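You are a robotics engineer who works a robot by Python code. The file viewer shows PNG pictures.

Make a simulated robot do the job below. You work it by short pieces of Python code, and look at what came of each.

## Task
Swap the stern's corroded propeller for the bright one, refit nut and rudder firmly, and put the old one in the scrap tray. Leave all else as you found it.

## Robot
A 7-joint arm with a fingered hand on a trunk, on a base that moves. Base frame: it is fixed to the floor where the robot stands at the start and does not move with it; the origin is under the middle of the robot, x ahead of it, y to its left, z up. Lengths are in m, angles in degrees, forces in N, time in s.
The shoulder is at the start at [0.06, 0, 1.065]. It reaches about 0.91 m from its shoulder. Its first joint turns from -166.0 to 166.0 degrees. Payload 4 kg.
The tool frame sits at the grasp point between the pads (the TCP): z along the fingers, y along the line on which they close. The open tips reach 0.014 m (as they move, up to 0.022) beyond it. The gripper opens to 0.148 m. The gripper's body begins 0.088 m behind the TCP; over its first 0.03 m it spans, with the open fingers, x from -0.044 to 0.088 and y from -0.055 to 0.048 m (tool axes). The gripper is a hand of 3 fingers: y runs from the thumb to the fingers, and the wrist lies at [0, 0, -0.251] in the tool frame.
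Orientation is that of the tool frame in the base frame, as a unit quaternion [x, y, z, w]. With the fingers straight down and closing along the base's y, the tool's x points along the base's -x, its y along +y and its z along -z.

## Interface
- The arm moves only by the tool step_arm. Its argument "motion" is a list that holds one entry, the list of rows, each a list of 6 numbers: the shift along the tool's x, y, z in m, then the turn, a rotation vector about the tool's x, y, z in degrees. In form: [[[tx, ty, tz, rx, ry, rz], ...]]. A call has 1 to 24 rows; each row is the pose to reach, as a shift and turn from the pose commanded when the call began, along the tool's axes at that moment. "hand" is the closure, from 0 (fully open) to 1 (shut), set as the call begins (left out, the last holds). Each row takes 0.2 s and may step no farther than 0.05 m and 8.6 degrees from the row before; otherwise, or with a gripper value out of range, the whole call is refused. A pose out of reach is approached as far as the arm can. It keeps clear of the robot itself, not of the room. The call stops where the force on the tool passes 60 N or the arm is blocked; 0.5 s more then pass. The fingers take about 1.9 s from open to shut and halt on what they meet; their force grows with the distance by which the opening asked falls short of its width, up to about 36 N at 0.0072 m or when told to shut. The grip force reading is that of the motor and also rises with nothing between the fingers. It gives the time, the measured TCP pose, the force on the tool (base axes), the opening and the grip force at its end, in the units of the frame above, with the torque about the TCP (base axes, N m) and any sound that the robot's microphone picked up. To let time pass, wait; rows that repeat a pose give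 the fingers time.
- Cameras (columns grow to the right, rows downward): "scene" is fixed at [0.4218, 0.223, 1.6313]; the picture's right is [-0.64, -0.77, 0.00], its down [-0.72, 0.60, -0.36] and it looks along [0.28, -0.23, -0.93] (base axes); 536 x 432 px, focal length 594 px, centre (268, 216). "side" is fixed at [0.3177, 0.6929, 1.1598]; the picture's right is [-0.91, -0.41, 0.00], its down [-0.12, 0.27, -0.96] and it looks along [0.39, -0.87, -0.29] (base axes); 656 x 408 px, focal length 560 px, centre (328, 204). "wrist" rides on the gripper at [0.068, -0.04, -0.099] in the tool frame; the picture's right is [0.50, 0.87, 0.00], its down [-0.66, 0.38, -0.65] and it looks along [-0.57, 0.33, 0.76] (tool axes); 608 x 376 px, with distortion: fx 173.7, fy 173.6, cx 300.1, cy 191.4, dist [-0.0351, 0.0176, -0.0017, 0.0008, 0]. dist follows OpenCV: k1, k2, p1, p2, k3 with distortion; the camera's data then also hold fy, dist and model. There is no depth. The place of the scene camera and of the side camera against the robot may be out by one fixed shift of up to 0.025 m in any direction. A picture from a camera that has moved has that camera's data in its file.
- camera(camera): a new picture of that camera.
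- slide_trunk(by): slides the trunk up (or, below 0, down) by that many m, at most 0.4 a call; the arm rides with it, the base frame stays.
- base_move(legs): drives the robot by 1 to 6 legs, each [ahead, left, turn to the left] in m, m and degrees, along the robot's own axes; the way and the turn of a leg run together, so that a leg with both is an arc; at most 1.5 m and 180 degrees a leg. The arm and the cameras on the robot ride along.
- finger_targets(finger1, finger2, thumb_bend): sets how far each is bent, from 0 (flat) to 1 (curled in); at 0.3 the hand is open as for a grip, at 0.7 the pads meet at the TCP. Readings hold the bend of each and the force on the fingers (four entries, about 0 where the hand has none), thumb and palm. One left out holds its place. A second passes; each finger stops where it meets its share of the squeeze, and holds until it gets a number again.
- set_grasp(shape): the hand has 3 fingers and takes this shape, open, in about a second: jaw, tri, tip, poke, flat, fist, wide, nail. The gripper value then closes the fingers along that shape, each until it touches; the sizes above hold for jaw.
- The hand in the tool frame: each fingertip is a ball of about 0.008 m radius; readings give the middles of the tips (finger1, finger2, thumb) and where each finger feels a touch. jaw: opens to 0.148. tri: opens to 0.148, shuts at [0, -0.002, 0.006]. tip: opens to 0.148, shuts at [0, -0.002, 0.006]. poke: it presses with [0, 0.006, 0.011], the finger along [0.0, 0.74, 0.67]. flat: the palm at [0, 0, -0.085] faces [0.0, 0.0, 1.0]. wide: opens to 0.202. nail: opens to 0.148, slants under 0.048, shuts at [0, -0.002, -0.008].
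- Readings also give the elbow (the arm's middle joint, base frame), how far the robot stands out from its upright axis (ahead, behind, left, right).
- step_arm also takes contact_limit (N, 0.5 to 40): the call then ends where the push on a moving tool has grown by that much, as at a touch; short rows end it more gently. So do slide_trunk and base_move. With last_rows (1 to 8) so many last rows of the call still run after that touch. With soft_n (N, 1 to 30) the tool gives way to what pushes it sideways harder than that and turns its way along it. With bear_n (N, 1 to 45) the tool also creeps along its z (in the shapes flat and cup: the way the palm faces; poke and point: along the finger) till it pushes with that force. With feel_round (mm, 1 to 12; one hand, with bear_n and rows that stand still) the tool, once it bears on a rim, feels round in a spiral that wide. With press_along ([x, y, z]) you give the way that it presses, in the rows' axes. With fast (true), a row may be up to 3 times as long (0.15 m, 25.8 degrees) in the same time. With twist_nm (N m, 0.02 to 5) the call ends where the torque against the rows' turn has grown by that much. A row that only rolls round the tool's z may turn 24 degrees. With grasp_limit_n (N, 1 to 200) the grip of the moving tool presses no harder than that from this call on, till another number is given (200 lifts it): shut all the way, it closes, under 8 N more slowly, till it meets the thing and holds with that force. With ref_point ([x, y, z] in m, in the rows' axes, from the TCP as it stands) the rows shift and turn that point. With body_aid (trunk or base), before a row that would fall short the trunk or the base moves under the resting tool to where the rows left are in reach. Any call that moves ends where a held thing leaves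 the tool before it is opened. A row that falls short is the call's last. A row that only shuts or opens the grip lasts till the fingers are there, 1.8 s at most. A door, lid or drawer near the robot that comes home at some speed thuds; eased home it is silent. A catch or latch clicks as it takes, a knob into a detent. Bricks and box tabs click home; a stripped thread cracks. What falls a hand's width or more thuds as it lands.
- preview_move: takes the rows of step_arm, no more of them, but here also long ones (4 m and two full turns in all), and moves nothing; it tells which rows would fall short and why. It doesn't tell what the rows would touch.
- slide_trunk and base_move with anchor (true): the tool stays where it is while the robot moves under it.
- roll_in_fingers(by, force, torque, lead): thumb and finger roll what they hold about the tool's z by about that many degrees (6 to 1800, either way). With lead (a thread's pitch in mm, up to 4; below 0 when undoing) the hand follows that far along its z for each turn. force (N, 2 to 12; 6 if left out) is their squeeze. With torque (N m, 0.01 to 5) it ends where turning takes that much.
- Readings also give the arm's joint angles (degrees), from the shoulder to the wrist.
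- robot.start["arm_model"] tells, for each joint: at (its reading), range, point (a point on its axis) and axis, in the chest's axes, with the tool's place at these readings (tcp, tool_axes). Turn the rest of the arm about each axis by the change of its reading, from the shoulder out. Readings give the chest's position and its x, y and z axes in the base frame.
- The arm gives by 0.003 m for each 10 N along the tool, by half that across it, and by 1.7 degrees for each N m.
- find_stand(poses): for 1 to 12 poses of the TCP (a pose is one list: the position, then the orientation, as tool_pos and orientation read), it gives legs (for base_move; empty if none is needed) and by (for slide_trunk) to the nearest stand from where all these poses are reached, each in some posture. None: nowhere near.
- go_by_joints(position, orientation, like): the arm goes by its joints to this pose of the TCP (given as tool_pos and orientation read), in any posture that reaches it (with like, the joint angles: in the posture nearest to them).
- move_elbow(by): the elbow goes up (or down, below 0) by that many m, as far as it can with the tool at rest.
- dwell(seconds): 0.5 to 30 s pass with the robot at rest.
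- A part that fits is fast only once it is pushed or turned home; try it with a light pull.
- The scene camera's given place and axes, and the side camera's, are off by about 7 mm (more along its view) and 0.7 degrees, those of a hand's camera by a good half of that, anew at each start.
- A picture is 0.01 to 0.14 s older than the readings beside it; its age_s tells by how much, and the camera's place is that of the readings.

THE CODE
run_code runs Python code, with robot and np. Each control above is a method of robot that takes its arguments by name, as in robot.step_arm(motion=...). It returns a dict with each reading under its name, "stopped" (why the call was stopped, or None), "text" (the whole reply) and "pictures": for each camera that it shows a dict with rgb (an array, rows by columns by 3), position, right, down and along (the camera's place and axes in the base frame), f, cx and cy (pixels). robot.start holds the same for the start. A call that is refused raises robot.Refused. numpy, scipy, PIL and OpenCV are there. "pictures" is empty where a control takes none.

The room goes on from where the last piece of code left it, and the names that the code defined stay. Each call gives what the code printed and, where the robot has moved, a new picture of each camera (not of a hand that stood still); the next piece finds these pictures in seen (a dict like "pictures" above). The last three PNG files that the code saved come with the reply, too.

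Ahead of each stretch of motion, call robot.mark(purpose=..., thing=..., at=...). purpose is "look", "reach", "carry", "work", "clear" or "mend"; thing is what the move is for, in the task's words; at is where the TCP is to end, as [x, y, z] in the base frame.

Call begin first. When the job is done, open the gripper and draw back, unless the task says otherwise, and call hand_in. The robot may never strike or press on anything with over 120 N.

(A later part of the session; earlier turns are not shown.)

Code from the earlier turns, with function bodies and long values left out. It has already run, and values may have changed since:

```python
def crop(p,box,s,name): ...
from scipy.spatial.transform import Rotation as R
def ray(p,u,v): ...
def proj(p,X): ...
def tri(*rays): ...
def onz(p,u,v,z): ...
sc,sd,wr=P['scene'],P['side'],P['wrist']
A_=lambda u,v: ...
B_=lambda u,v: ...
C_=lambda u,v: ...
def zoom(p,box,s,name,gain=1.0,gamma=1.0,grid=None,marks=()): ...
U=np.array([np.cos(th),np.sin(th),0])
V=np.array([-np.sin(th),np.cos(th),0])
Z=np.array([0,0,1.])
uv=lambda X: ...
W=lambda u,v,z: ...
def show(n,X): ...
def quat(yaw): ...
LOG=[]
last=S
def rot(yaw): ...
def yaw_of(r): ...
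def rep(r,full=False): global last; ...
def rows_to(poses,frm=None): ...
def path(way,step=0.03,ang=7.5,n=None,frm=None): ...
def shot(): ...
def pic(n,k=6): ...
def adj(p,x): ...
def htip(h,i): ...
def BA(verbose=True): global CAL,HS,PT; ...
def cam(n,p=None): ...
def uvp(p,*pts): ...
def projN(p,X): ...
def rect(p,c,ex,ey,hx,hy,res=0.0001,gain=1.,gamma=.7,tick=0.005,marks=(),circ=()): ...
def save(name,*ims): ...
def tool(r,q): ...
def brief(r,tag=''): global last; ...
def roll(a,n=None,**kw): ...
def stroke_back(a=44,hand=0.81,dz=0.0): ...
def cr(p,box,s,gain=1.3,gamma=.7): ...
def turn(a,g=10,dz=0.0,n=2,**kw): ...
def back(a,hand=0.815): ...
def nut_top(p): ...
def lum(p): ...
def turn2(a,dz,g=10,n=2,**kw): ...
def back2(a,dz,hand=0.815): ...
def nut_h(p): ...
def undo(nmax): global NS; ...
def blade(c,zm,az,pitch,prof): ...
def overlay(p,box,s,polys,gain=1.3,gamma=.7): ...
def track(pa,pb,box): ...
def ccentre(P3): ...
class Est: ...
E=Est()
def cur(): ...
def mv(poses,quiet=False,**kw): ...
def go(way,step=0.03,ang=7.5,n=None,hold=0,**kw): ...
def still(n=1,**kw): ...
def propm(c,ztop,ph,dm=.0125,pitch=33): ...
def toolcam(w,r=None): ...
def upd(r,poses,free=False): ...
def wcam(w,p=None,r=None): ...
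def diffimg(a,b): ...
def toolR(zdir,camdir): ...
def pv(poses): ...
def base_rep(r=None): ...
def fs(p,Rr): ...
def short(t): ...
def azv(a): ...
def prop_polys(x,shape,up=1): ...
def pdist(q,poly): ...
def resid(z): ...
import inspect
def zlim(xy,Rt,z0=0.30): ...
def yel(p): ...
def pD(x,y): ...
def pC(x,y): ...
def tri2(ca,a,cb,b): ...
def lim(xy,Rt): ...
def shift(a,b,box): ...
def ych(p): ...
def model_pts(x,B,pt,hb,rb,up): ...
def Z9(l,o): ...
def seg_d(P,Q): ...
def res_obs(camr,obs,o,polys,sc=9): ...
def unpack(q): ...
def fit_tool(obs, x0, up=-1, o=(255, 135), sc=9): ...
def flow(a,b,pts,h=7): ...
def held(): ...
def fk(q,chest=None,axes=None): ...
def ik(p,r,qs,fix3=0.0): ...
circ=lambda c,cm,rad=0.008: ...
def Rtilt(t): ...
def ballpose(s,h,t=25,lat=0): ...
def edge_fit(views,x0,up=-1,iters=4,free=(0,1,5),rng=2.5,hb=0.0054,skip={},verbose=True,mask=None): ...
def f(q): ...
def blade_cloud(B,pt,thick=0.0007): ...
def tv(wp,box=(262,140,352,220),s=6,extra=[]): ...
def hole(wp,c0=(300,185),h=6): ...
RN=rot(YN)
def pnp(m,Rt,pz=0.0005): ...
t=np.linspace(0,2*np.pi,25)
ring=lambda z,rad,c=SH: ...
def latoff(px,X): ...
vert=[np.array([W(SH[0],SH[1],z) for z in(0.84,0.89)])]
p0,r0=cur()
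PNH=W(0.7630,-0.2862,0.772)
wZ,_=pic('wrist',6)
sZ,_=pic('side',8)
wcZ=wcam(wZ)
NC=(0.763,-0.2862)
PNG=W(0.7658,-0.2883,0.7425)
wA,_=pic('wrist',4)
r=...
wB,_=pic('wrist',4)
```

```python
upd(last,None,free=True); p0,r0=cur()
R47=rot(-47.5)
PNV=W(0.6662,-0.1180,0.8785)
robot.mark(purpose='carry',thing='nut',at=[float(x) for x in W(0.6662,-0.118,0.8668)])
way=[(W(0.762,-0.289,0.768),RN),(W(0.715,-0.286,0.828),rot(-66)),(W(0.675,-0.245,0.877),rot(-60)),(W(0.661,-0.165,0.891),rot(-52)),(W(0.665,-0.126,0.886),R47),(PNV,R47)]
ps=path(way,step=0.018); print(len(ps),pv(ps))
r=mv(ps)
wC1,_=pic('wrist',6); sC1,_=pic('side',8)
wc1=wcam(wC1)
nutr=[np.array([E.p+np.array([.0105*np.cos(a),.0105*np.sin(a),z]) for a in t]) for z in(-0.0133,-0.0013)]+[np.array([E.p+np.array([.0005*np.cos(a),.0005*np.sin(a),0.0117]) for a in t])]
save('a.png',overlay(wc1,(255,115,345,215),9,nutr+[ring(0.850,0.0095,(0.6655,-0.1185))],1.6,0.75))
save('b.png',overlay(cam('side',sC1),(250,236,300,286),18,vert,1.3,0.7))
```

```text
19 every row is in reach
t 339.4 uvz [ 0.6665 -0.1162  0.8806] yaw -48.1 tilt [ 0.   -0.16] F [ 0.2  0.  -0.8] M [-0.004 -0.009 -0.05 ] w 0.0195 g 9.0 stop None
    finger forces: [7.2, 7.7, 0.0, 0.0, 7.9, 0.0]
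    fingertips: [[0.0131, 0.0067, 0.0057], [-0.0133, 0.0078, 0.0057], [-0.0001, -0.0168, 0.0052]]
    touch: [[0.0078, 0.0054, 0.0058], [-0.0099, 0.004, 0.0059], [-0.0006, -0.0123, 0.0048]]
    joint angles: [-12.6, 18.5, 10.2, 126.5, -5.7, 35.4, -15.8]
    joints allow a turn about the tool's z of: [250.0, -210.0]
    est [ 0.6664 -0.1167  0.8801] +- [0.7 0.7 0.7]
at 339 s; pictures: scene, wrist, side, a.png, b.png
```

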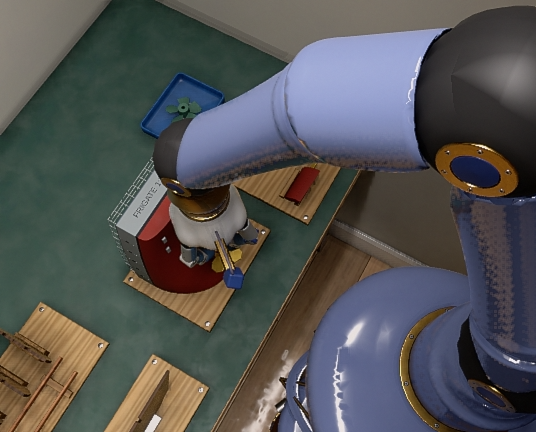

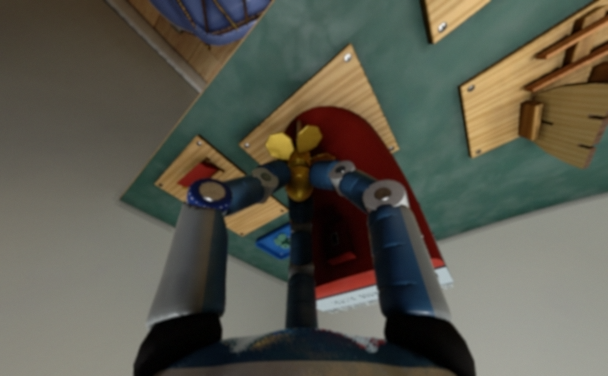

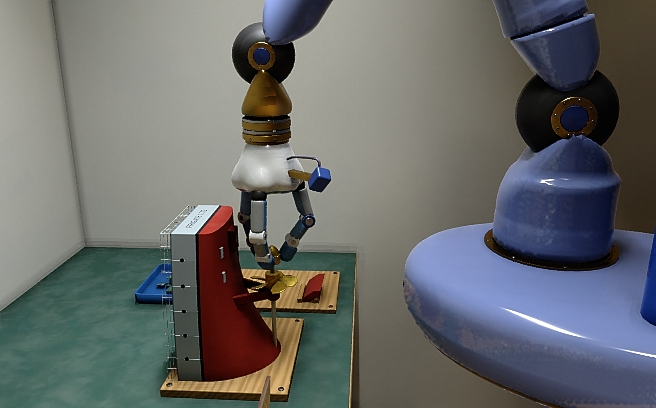

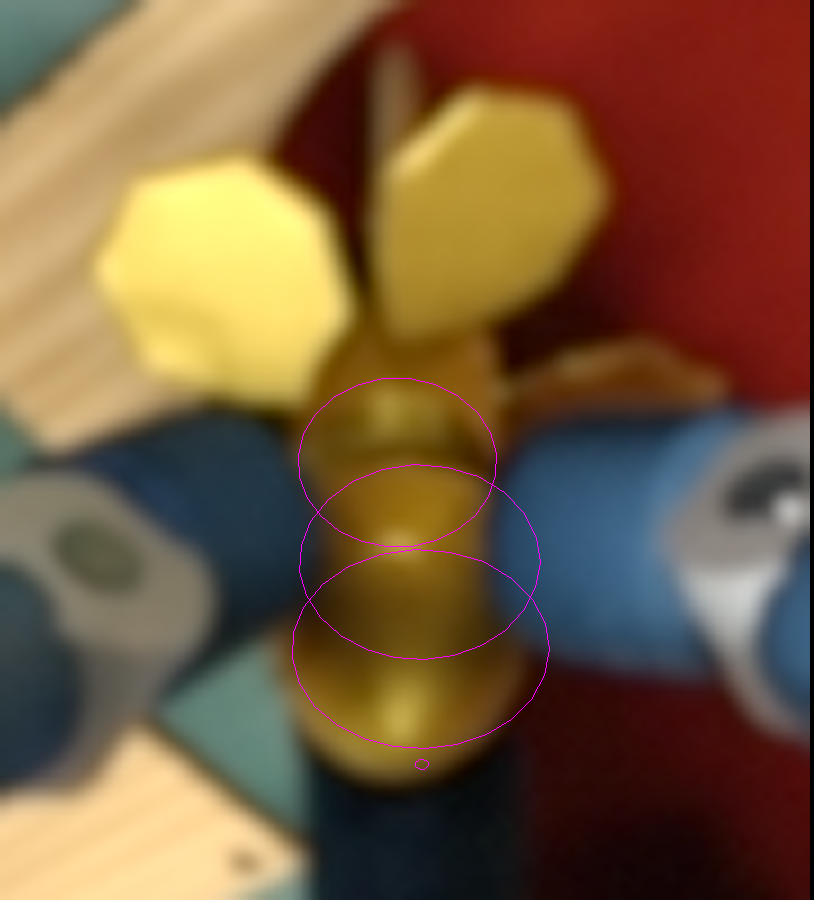

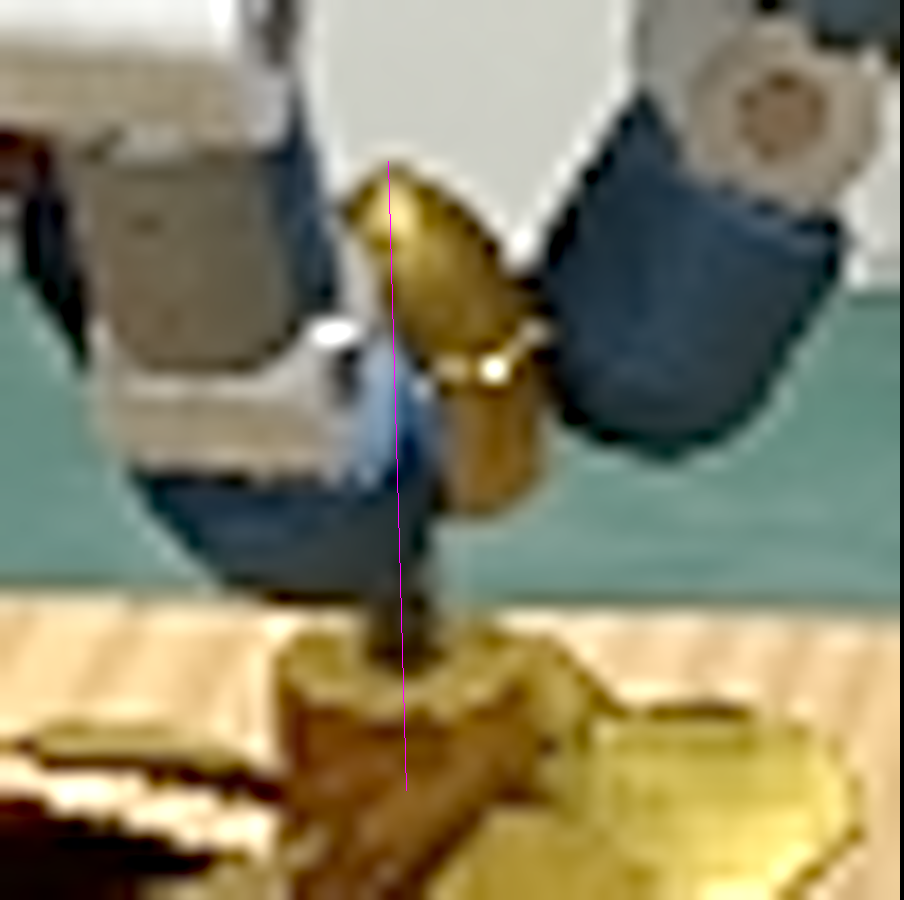

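```python
p0,r0=cur(); xy=(p0+0.0004*U-0.0007*V)[:2]
r=mv([(np.r_[xy,z],r0) for z in(0.8785,0.8765,0.8748,0.8732,0.8716,0.870,0.8685,0.867,0.8658,0.8646,0.8634,0.862)],contact_limit=2.0)
wC2,_=pic('wrist',4); sC2,_=pic('side',8)
print(nut_h(sC2), nut_h(sd))
save('a.png',cr(wC2,(255,115,345,215),9,1.6,0.75))
save('b.png',overlay(cam('side',sC2),(250,243,300,293),18,vert,1.3,0.7))
```

```text
t 341.4 uvz [ 0.6662 -0.1175  0.87  ] yaw -48.1 tilt [-0.08 -0.08] F [-0.9 -0.6 -0.8] M [ 0.042 -0.059 -0.01 ] w 0.0189 g 7.2 stop stopped in row 8: the force on the tool changed by as much as was asked; the commanded pose now lies on the row's line, as far along as the tool got
    finger forces: [5.6, 6.3, 0.1, 0.0, 6.5, 0.0]
    fingertips: [[0.0144, 0.0076, 0.0057], [-0.0133, 0.0078, 0.0057], [-0.0001, -0.0168, 0.0052]]
    touch: [[0.0096, 0.0045, 0.006], [-0.0106, 0.0038, 0.0061], [-0.0011, -0.0125, 0.0053]]
    joint angles: [-12.7, 20.0, 9.9, 126.8, -6.1, 33.7, -15.6]
    joints allow a turn about the tool's z of: [250.0, -210.0]
    stopped in row 8: the force on the tool changed by as much as was asked; the commanded pose now lies on the row's line, as far along as the tool got
    est [ 0.6665 -0.1174  0.87  ] +- [0.56 0.56 0.77]
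254.0 244.0
at 341 s; pictures: scene, wrist, side, a.png, b.png
```

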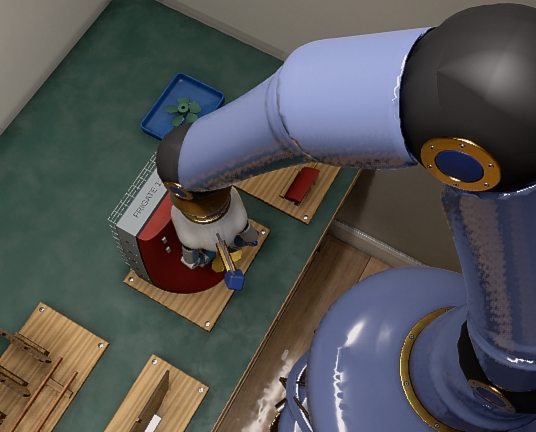

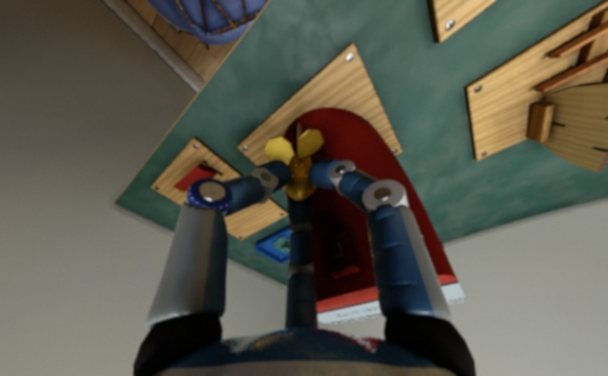

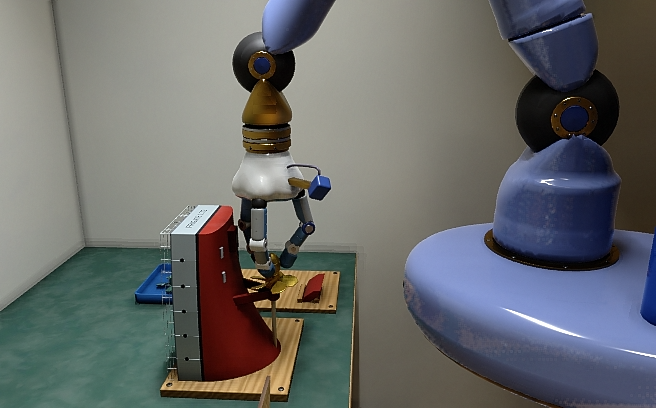

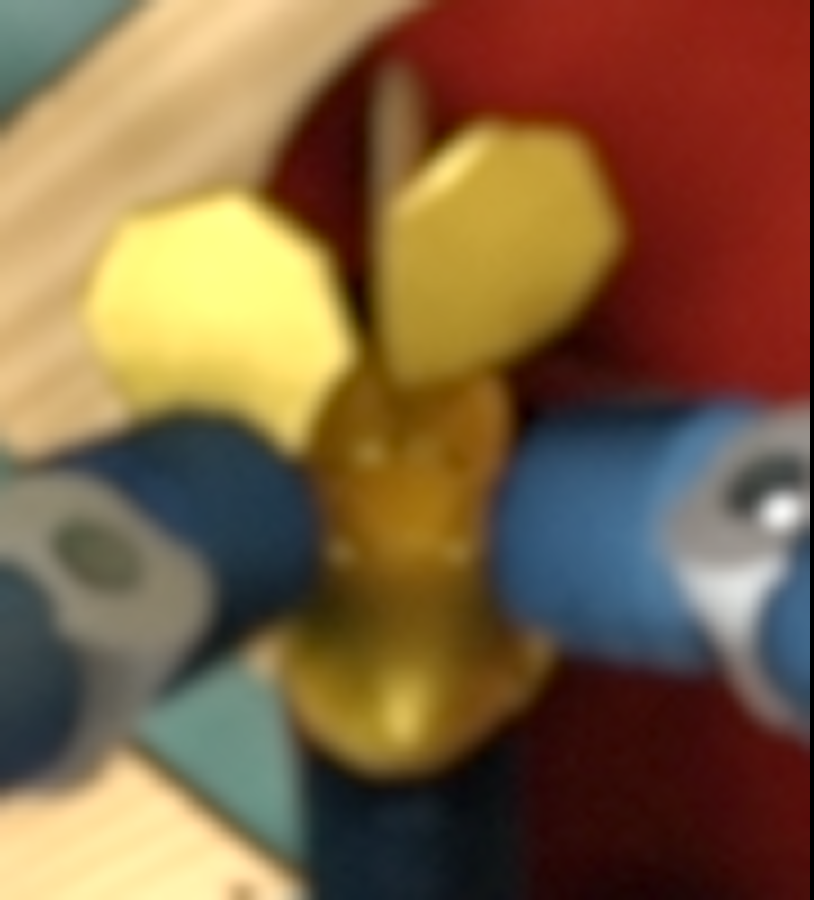

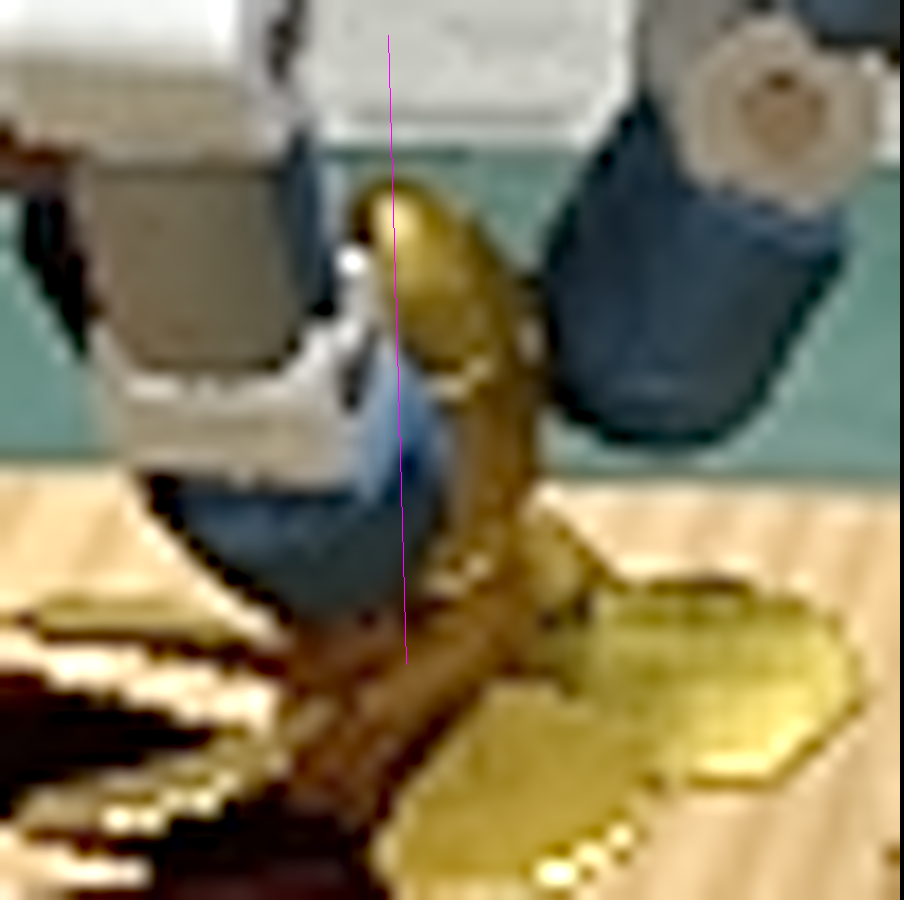

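```python
robot.mark(purpose='work',thing='nut',at=[float(x) for x in W(0.666,-0.1178,0.8625)])
def nut_top(p):
    a=np.asarray(p['rgb'],float)[247:262,271:274].mean(1); g=(a[:,0]-a[:,2])
    return g.round(0).astype(int).tolist()
r=brief(robot.step_arm(motion=[[[0,0,0.002,0,0,4],[0,0,0.0026,0,0,18],[0,0,0.0027,0,0,32],[0,0,0.0027,0,0,43.5]]],hand=1.0,grasp_limit_n=10,twist_nm=0.12),'turn')
print(r['moment'])
if not r['stopped']:
    r=brief(back2(-44,0.002),'back')
    s_,_=pic('side',4); print(nut_h(s_),nut_top(s_))
    w_,_=pic('wrist',3)
    save('b.png',overlay(cam('side',s_),(250,243,300,293),18,vert,1.3,0.7))
```

```text
turn t 342.8 [ 0.6681 -0.1181  0.8688] yaw -91.5 F [ 1.2 -2.6  3.3] Mz 0.01 w 0.0195 ff [8.3, 10.7, 8.5] []
[-0.04, -0.05, 0.01]
back t 345.3 [ 0.6672 -0.117   0.8658] yaw -47.3 F [ 0.4  0.  -0.8] Mz -0.03 w 0.0265 ff [0.1, 0.0, 0.0] []
254.0 [8, 7, 5, 0, -4, 9, 42, 74, 88, 88, 84, 78, 70, 65, 62]
at 345 s; pictures: scene, wrist, side, b.png
```

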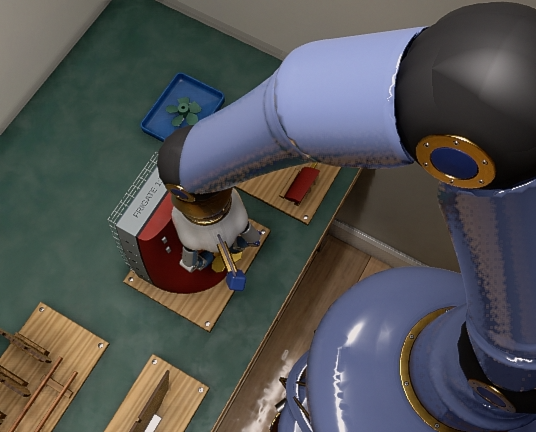

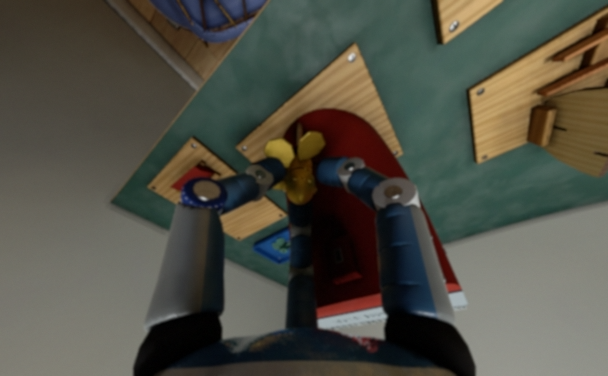

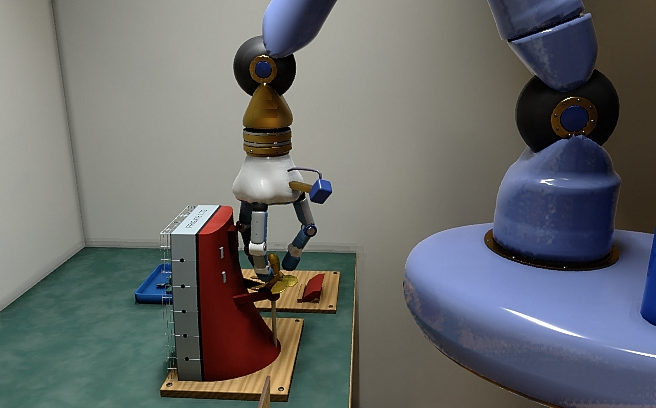

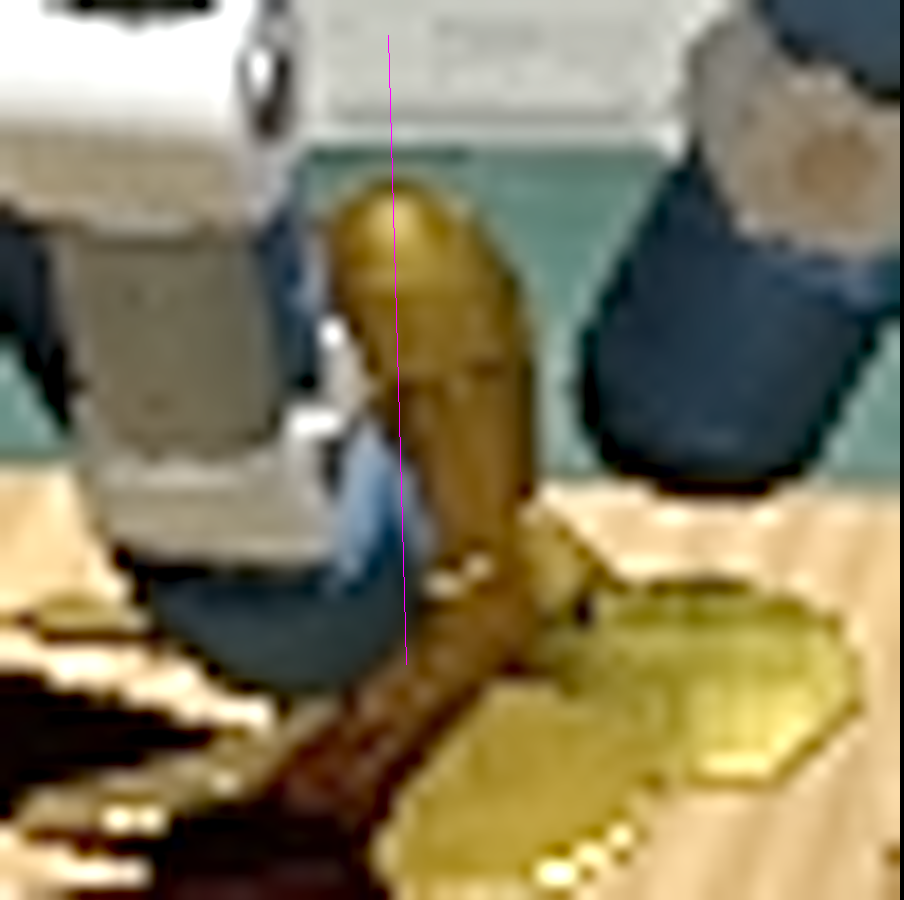

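```python
def ntop(p):
    a=np.asarray(p['rgb'],float)[247:264,271:274].mean(1); g=(a[:,0]-a[:,2])
    j=int(np.argmax(g>40)); return round(247+j-0.5+(40-g[j-1])/(g[j]-g[j-1]),2)
HIST=[]
def stroke(press=0.001,g=10,look=False,zt=None,tw=0.12):
    global CORR
    r=brief(turn2(44,press,g=g,twist_nm=tw),'turn')
    yaw=yaw_of(r); HIST.append((r['time_s'],r['moment'][2],uv(np.array(r['ft_force'])),r['tool_pos']))
    if r['stopped'] or abs(r['moment'][2])>0.085: return r,False
    # ease the hand toward where the nut pulls it, and keep the height
    F=np.mean([h[2] for h in HIST[-3:]],0); d=np.clip(F[:2]*0.00006,-0.0003,0.0003)
    Rt=R.from_quat(r['orientation']); dl=Rt.inv().apply(d[0]*U+d[1]*V)
    dz=-press+0.0001
    a=-44+0.3*np.clip(yaw+91.4,-1,1)
    r=brief(robot.step_arm(motion=[[[0]*6,[float(dl[0]/2),float(dl[1]/2),dz/2,0,0,float(a/2)],[float(dl[0]),float(dl[1]),dz,0,0,float(a)]]],hand=0.815),'back')
    if look: s_,_=pic('side',3); print('   top row',ntop(s_))
    return r,not r['stopped']
print(ntop(s_))
NS=1
for i in range(8):
    r,ok=stroke(look=(i%2==1)); NS+=1
    if not ok: break
print(NS)
```

```text
253.45
turn t 347.0 [ 0.6659 -0.1179  0.8653] yaw -91.4 F [-0.2 -1.4  0.9] Mz 0.01 w 0.0169 ff [8.3, 9.3, 9.7] []
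back t 348.9 [ 0.6657 -0.1168  0.8662] yaw -47.3 F [ 0.5 -0.1 -0.4] Mz 0.03 w 0.0265 ff [0.1, 0.0, 0.1] []
turn t 350.6 [ 0.6658 -0.1163  0.8656] yaw -91.6 F [-0.7 -0.1  1.8] Mz 0.01 w 0.0174 ff [9.0, 9.2, 10.8] []
back t 352.5 [ 0.6662 -0.116   0.8659] yaw -46.8 F [ 0.  -0.2  0.3] Mz 0.01 w 0.0261 ff [0.0, 0.0, 0.0] []
   top row 253.4
turn t 354.1 [ 0.6661 -0.1177  0.8641] yaw -91.5 F [-4.  -1.7  0.3] Mz 0.0 w 0.017 ff [8.4, 8.8, 11.5] []
back t 356.0 [ 0.6663 -0.1174  0.8656] yaw -47.0 F [-0.4 -1.  -0.9] Mz -0.02 w 0.0261 ff [0.1, 0.0, 0.0] []
turn t 357.7 [ 0.6662 -0.1172  0.8635] yaw -91.5 F [-2.  -0.4 -0.3] Mz 0.0 w 0.0161 ff [9.3, 8.6, 10.9] []
back t 359.6 [ 0.6668 -0.1189  0.8658] yaw -46.8 F [ 0.9 -0.1 -0.4] Mz -0.03 w 0.0282 ff [0.1, 0.0, 0.0] []
   top row 253.8
turn t 361.2 [ 0.6662 -0.1188  0.8647] yaw -91.5 F [-0.7  0.2  0.1] Mz 0.02 w 0.0185 ff [8.6, 7.6, 8.9] []
back t 363.1 [ 0.665  -0.1185  0.8655] yaw -47.3 F [ 1.   0.3 -1.1] Mz -0.01 w 0.0271 ff [0.1, 0.0, 0.1] []
turn t 364.9 [ 0.6652 -0.1184  0.8648] yaw -91.5 F [-1.9 -0.3 -1. ] Mz 0.05 w 0.0175 ff [8.5, 8.5, 9.4] []
back t 366.8 [ 0.6665 -0.1178  0.8663] yaw -46.9 F [-0.5  0.5  0.4] Mz 0.01 w 0.0259 ff [0.1, 0.0, 0.0] []
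   top row 253.85
turn t 368.4 [ 0.6651 -0.1176  0.865 ] yaw -91.4 F [0.4 0.9 0.1] Mz 0.05 w 0.016 ff [8.5, 8.7, 9.8] []
back t 370.4 [ 0.665  -0.1177  0.8654] yaw -47.0 F [ 0.3 -0.  -0.5] Mz 0.01 w 0.026 ff [0.0, 0.1, 0.1] []
turn t 372.0 [ 0.6649 -0.1178  0.8641] yaw -91.1 F [-1.9  0.5  1.5] Mz 0.03 w 0.0168 ff [8.8, 8.9, 10.8] []
back t 373.9 [ 0.6654 -0.1167  0.8643] yaw -47.3 F [ 0.   0.  -0.2] Mz 0.01 w 0.0266 ff [0.0, 0.0, 0.0] []
   top row 253.54
9
at 374 s; pictures: scene, wrist, side
```

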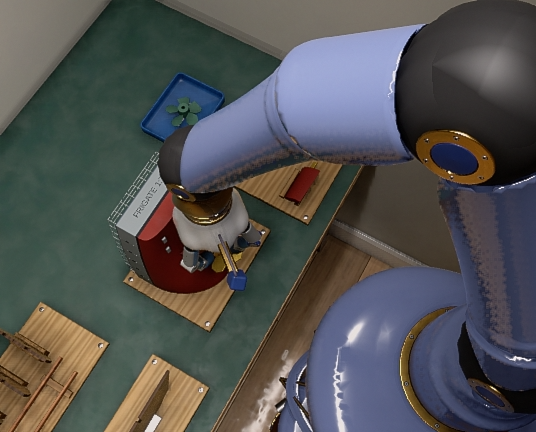

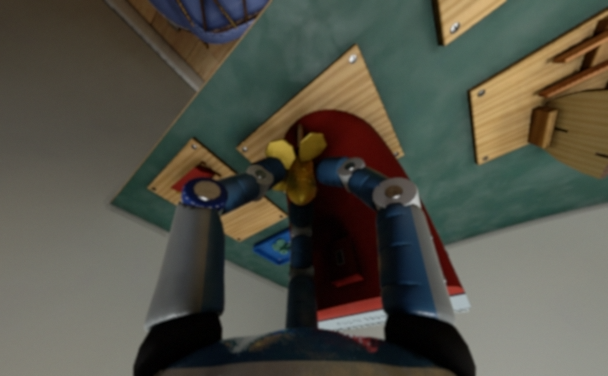

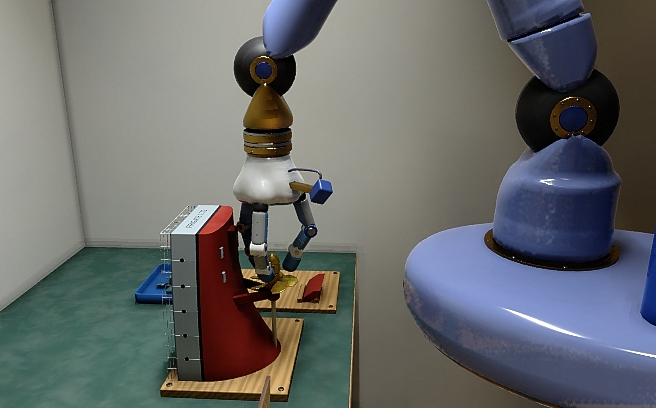

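```python
s9,_=pic('side',16)
def prof(p): 
    a=np.asarray(p['rgb'],float)[249:262,271:276]; return a
for nm,p_ in(('rest',sC2),('1',s_),('9',s9)):
    a=prof(p_).mean(1); print(nm,ntop(p_),'R',a[:,0].round(0).astype(int).tolist(),'G',a[:,1].round(0).astype(int).tolist())
save('b.png',cr(s_,(262,248,288,284),18,1.3,0.7),cr(s9,(262,248,288,284),18,1.3,0.7))
print([h[1] for h in HIST])
```

```text
rest 253.51 R [102, 122, 44, 62, 55, 103, 117, 108, 97, 95, 71, 64, 59] G [104, 128, 58, 74, 55, 90, 98, 87, 77, 77, 53, 48, 46]
1 253.45 R [102, 121, 43, 64, 60, 105, 110, 106, 99, 98, 76, 74, 72] G [104, 129, 58, 76, 58, 90, 89, 82, 76, 74, 53, 51, 49]
9 253.55 R [102, 121, 43, 59, 87, 123, 134, 118, 106, 106, 87, 76, 71] G [104, 128, 58, 74, 92, 113, 115, 95, 83, 84, 64, 53, 48]
[0.01, 0.01, 0.0, 0.0, 0.02, 0.05, 0.05, 0.03]
at 374 s; pictures: b.png
```

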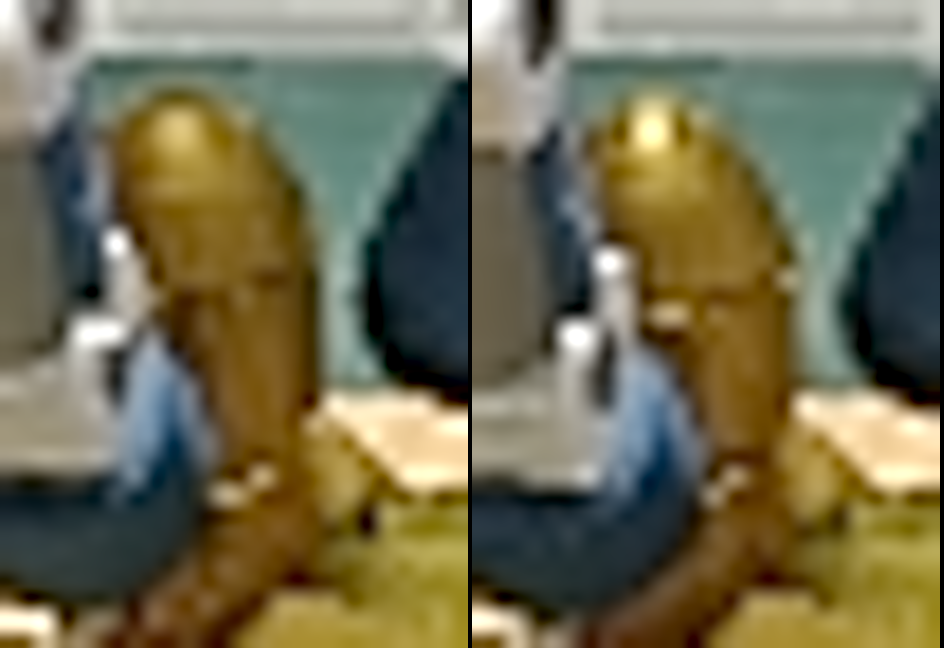

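```python
r,ok=stroke(press=-0.0008); NS+=1
print('Fz',r['ft_force'][2])
if ok and r['ft_force'][2]<-1.8:
    for i in range(12):
        r,ok=stroke(press=0.0008,look=(i%4==3)); NS+=1
        if not ok: break
print(NS)
s21,_=pic('side',10)
save('b.png',cr(s_,(262,248,288,284),12,1.3,0.7),cr(s9,(262,248,288,284),12,1.3,0.7),cr(s21,(262,248,288,284),12,1.3,0.7))
```

```text
turn t 375.7 [ 0.6651 -0.1166  0.8642] yaw -91.3 F [-0.7 -0.6 -0.6] Mz -0.02 w 0.0173 ff [8.2, 7.8, 9.3] []
back t 377.4 [ 0.6665 -0.1173  0.8641] yaw -46.9 F [ 0.5 -0.5  0. ] Mz -0.06 w 0.0278 ff [0.1, 0.1, 0.0] []
Fz 0.0
10
at 377 s; pictures: scene, wrist, side, b.png
```

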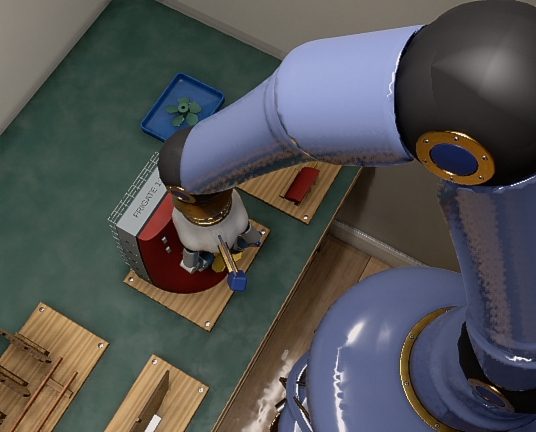

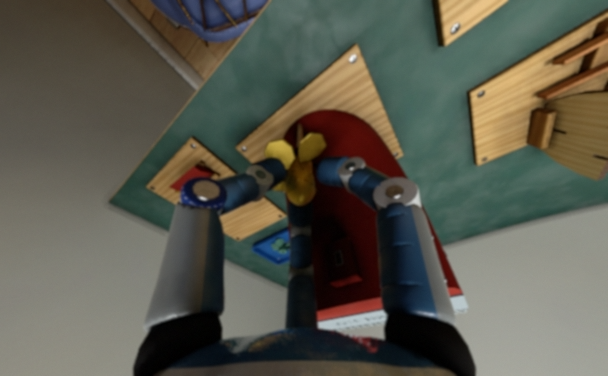

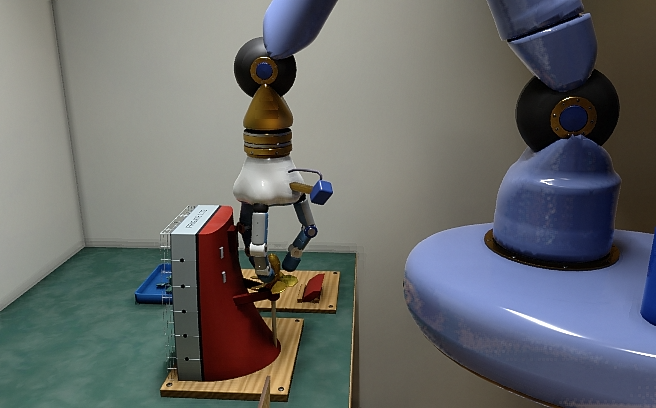

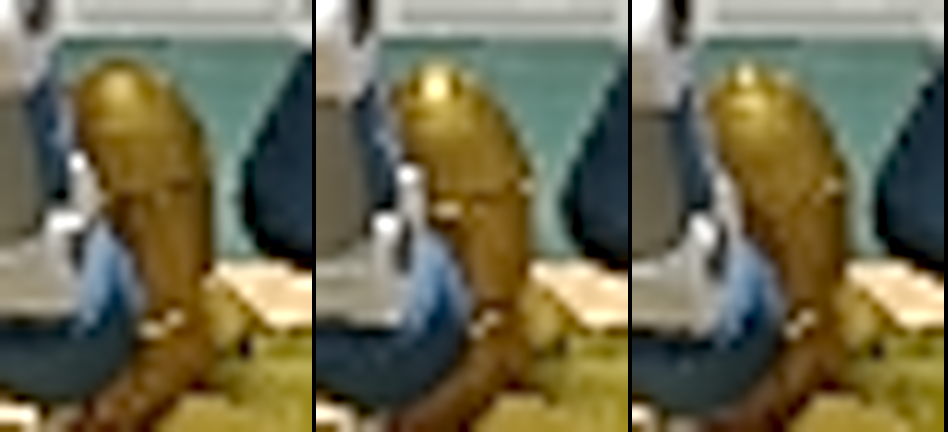

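```python
r=brief(turn2(44,-0.0022,g=10,twist_nm=0.12),'turn'); NS+=1
sP1,_=pic('side',6); print(ntop(sP1))
save('b.png',cr(s21,(258,246,292,286),14,1.3,0.7),cr(sP1,(258,246,292,286),14,1.3,0.7))
```

```text
turn t 379.1 [ 0.6657 -0.1174  0.8661] yaw -91.4 F [-0.9 -1.7 -8.1] Mz 0.02 w 0.0187 ff [6.5, 5.9, 7.6] []
253.94
at 379 s; pictures: scene, wrist, side, b.png
```

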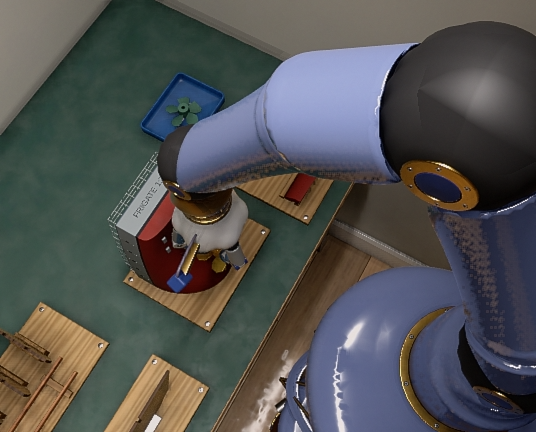

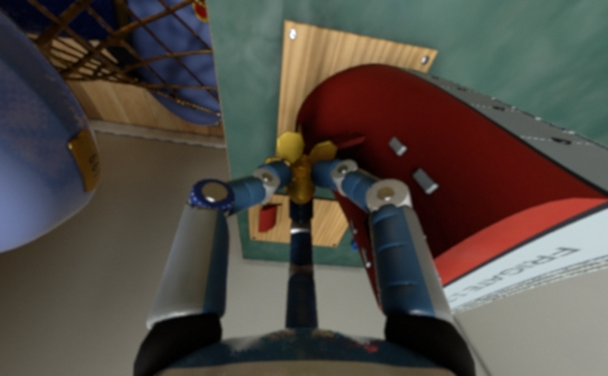

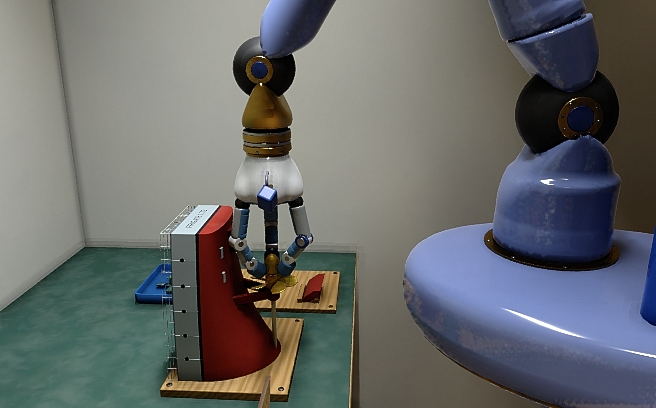

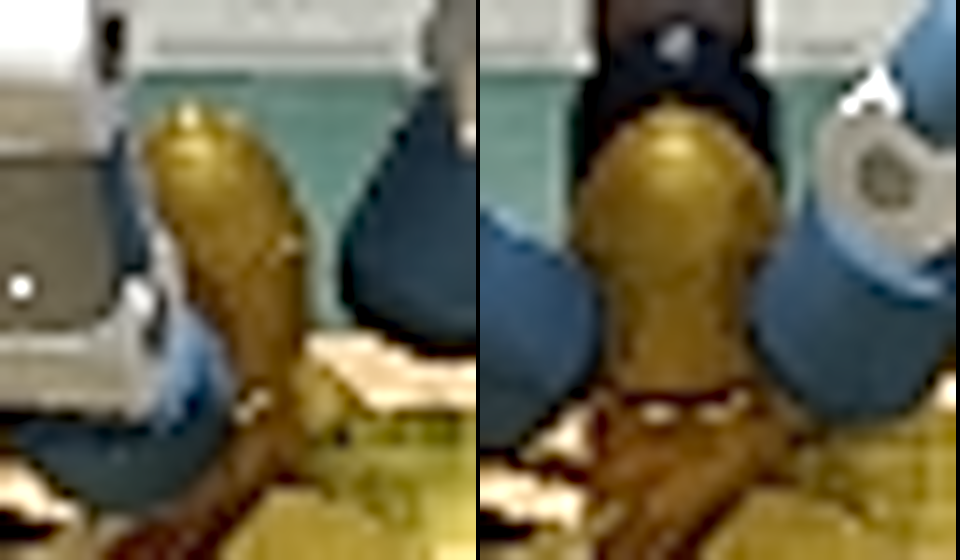

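```python
print('top',nut_h(sP1))
r=brief(back2(-44,0.0024),'back')
def stroke2(press=0.0005,g=10,look=False,tw=0.12):
    r=brief(turn2(44,press,g=g,twist_nm=tw),'turn')
    yaw=yaw_of(r); HIST.append((r['time_s'],r['moment'][2],uv(np.array(r['ft_force'])),r['tool_pos']))
    if look: s_,_=pic('side',4); print('   top row',nut_h(s_))
    if r['stopped'] or abs(r['moment'][2])>0.085: return r,False
    F=np.mean([h[2] for h in HIST[-3:]],0); d=np.clip(F[:2]*0.00005,-0.0003,0.0003)
    dl=R.from_quat(r['orientation']).inv().apply(d[0]*U+d[1]*V); dz=-press+0.0001
    a=-44+0.3*np.clip(yaw+91.4,-1,1)
    rb=robot.step_arm(motion=[[[0]*6,[float(dl[0]/2),float(dl[1]/2),dz/2,0,0,float(a/2)],[float(dl[0]),float(dl[1]),dz,0,0,float(a)]]],hand=0.815)
    global last; last=rb; LOG.append(rb)
    if rb['stopped'] or np.linalg.norm(rb['ft_force'])>2.5 or 'heard' in rb['text']: brief(rb,'back'); return rb,False
    return r,True
for i in range(14):
    r,ok=stroke2(look=(i%3==2)); NS+=1
    if not ok: break
print(NS)
```

```text
top 253.82
back t 381.2 [ 0.665  -0.1159  0.8652] yaw -46.9 F [0.4 0.2 0. ] Mz -0.01 w 0.0285 ff [0.1, 0.0, 0.0] []
turn t 382.9 [ 0.6662 -0.1169  0.8655] yaw -91.3 F [ 0.6 -0.9 -0.1] Mz 0.02 w 0.0194 ff [8.2, 7.9, 8.0] []
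turn t 386.4 [ 0.6667 -0.1169  0.8651] yaw -91.5 F [-1.8 -0.8  0.2] Mz 0.02 w 0.0193 ff [8.2, 8.7, 8.8] []
turn t 389.7 [ 0.6657 -0.1179  0.8653] yaw -91.3 F [-0.4 -0.3  0.8] Mz 0.01 w 0.0195 ff [8.1, 8.0, 8.7] []
   top row 253.94
turn t 393.0 [ 0.6663 -0.1176  0.863 ] yaw -91.3 F [-0.9 -0.8  0. ] Mz 0.01 w 0.0198 ff [7.2, 8.0, 8.3] []
turn t 396.8 [ 0.6661 -0.1188  0.8639] yaw -91.3 F [-0.5 -0.5  0.2] Mz 0.04 w 0.0193 ff [7.7, 7.3, 8.7] []
turn t 400.2 [ 0.6654 -0.1187  0.8646] yaw -91.8 F [-3.6 -3.6  1.2] Mz 0.01 w 0.0161 ff [8.1, 9.4, 11.2] []
   top row 254.22
turn t 405.4 [ 0.6653 -0.1177  0.863 ] yaw -91.3 F [-1.5 -0.6 -0.4] Mz 0.03 w 0.0169 ff [8.5, 8.6, 9.3] []
turn t 409.0 [ 0.6661 -0.1178  0.8637] yaw -91.5 F [-0.8 -1.1  0.4] Mz 0.0 w 0.0165 ff [7.8, 8.5, 8.6] []
turn t 412.3 [ 0.6653 -0.1175  0.8628] yaw -91.6 F [-0.6  0.9  0.6] Mz -0.02 w 0.0186 ff [7.9, 8.4, 8.8] []
   top row 254.79
turn t 415.5 [ 0.6665 -0.1176  0.8638] yaw -91.5 F [ 0.6  0.3 -0.8] Mz -0.02 w 0.0185 ff [7.7, 8.2, 8.2] []
turn t 418.9 [ 0.6655 -0.1175  0.8638] yaw -91.3 F [ 0.1 -0.1  1.2] Mz 0.03 w 0.0167 ff [8.8, 9.0, 9.7] []
turn t 422.6 [ 0.6647 -0.1169  0.863 ] yaw -91.1 F [-1.5 -0.8  0.6] Mz 0.05 w 0.0166 ff [8.5, 8.5, 9.6] []
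   top row 255.0
turn t 426.4 [ 0.6651 -0.1165  0.863 ] yaw -91.3 F [-0.9  0.4  0.2] Mz 0.0 w 0.0179 ff [8.9, 7.8, 9.1] []
turn t 429.9 [ 0.6654 -0.1168  0.863 ] yaw -91.8 F [-0.7  1.5  0.2] Mz 0.07 w 0.0176 ff [8.8, 7.9, 8.9] []
25
at 432 s; pictures: scene, wrist, side
```

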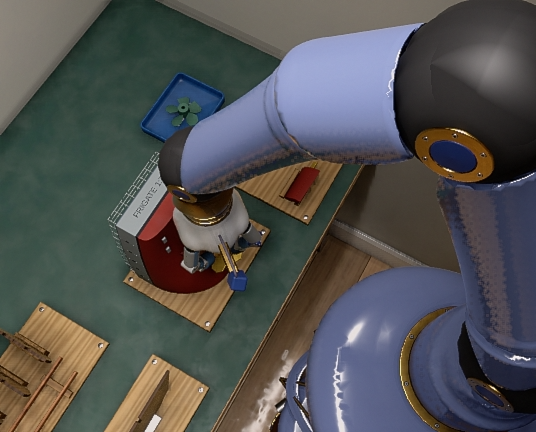

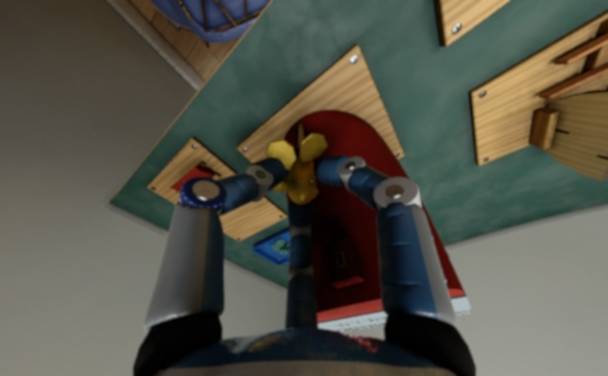

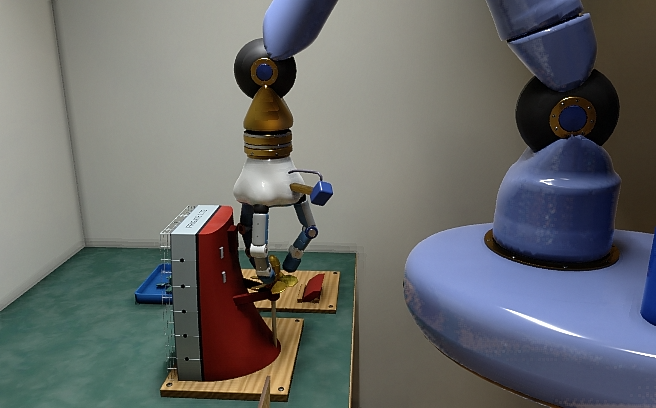

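```python
for i in range(14):
    r,ok=stroke2(look=(i%2==1)); NS+=1
    if not ok: break
print(NS,ok)
sP2,_=pic('side',8)
save('b.png',cr(sP1,(258,246,292,286),14,1.3,0.7),cr(sP2,(258,246,292,286),14,1.3,0.7))
```

```text
turn t 433.6 [ 0.6653 -0.1175  0.8635] yaw -91.5 F [-0.6 -0.6  0. ] Mz 0.0 w 0.0189 ff [6.5, 6.8, 6.0] []
turn t 437.2 [ 0.6653 -0.1175  0.863 ] yaw -91.5 F [ 0.5  0.4 -0.5] Mz 0.01 w 0.0182 ff [8.5, 9.5, 8.3] []
   top row 255.48
turn t 440.9 [ 0.6663 -0.1171  0.8632] yaw -91.5 F [0.5 0.1 0.6] Mz 0.06 w 0.0193 ff [8.6, 8.8, 8.6] []
turn t 444.3 [ 0.6663 -0.1173  0.8628] yaw -91.4 F [-0.5 -0.4  0. ] Mz 0.06 w 0.0191 ff [8.1, 8.3, 8.6] []
   top row 255.35
turn t 447.7 [ 0.6647 -0.1187  0.8616] yaw -91.5 F [-0.2 -0.3  0.4] Mz 0.01 w 0.0179 ff [9.0, 7.7, 9.1] []
turn t 451.1 [ 0.6651 -0.1187  0.8613] yaw -91.5 F [-0.1 -0.1  0.1] Mz 0.0 w 0.0186 ff [8.2, 7.9, 7.9] []
   top row 255.64
turn t 454.9 [ 0.6658 -0.117   0.8621] yaw -91.0 F [0.2 0.7 0.5] Mz 0.05 w 0.0174 ff [10.4, 9.3, 8.1] []
turn t 458.5 [ 0.6665 -0.1173  0.8608] yaw -91.5 F [-0.2 -0.3 -0.4] Mz 0.05 w 0.0192 ff [8.3, 8.8, 7.9] []
   top row 255.61
turn t 462.1 [ 0.6656 -0.1176  0.8614] yaw -91.5 F [2.1 0.3 0.8] Mz 0.02 w 0.0183 ff [10.2, 9.2, 8.4] []
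turn t 465.5 [ 0.6645 -0.1171  0.8625] yaw -91.3 F [-0.5  0.5 -0.2] Mz 0.14 w 0.0176 ff [7.3, 6.5, 5.7] []
   top row 255.63
35 False
at 465 s; pictures: scene, wrist, side, b.png
```

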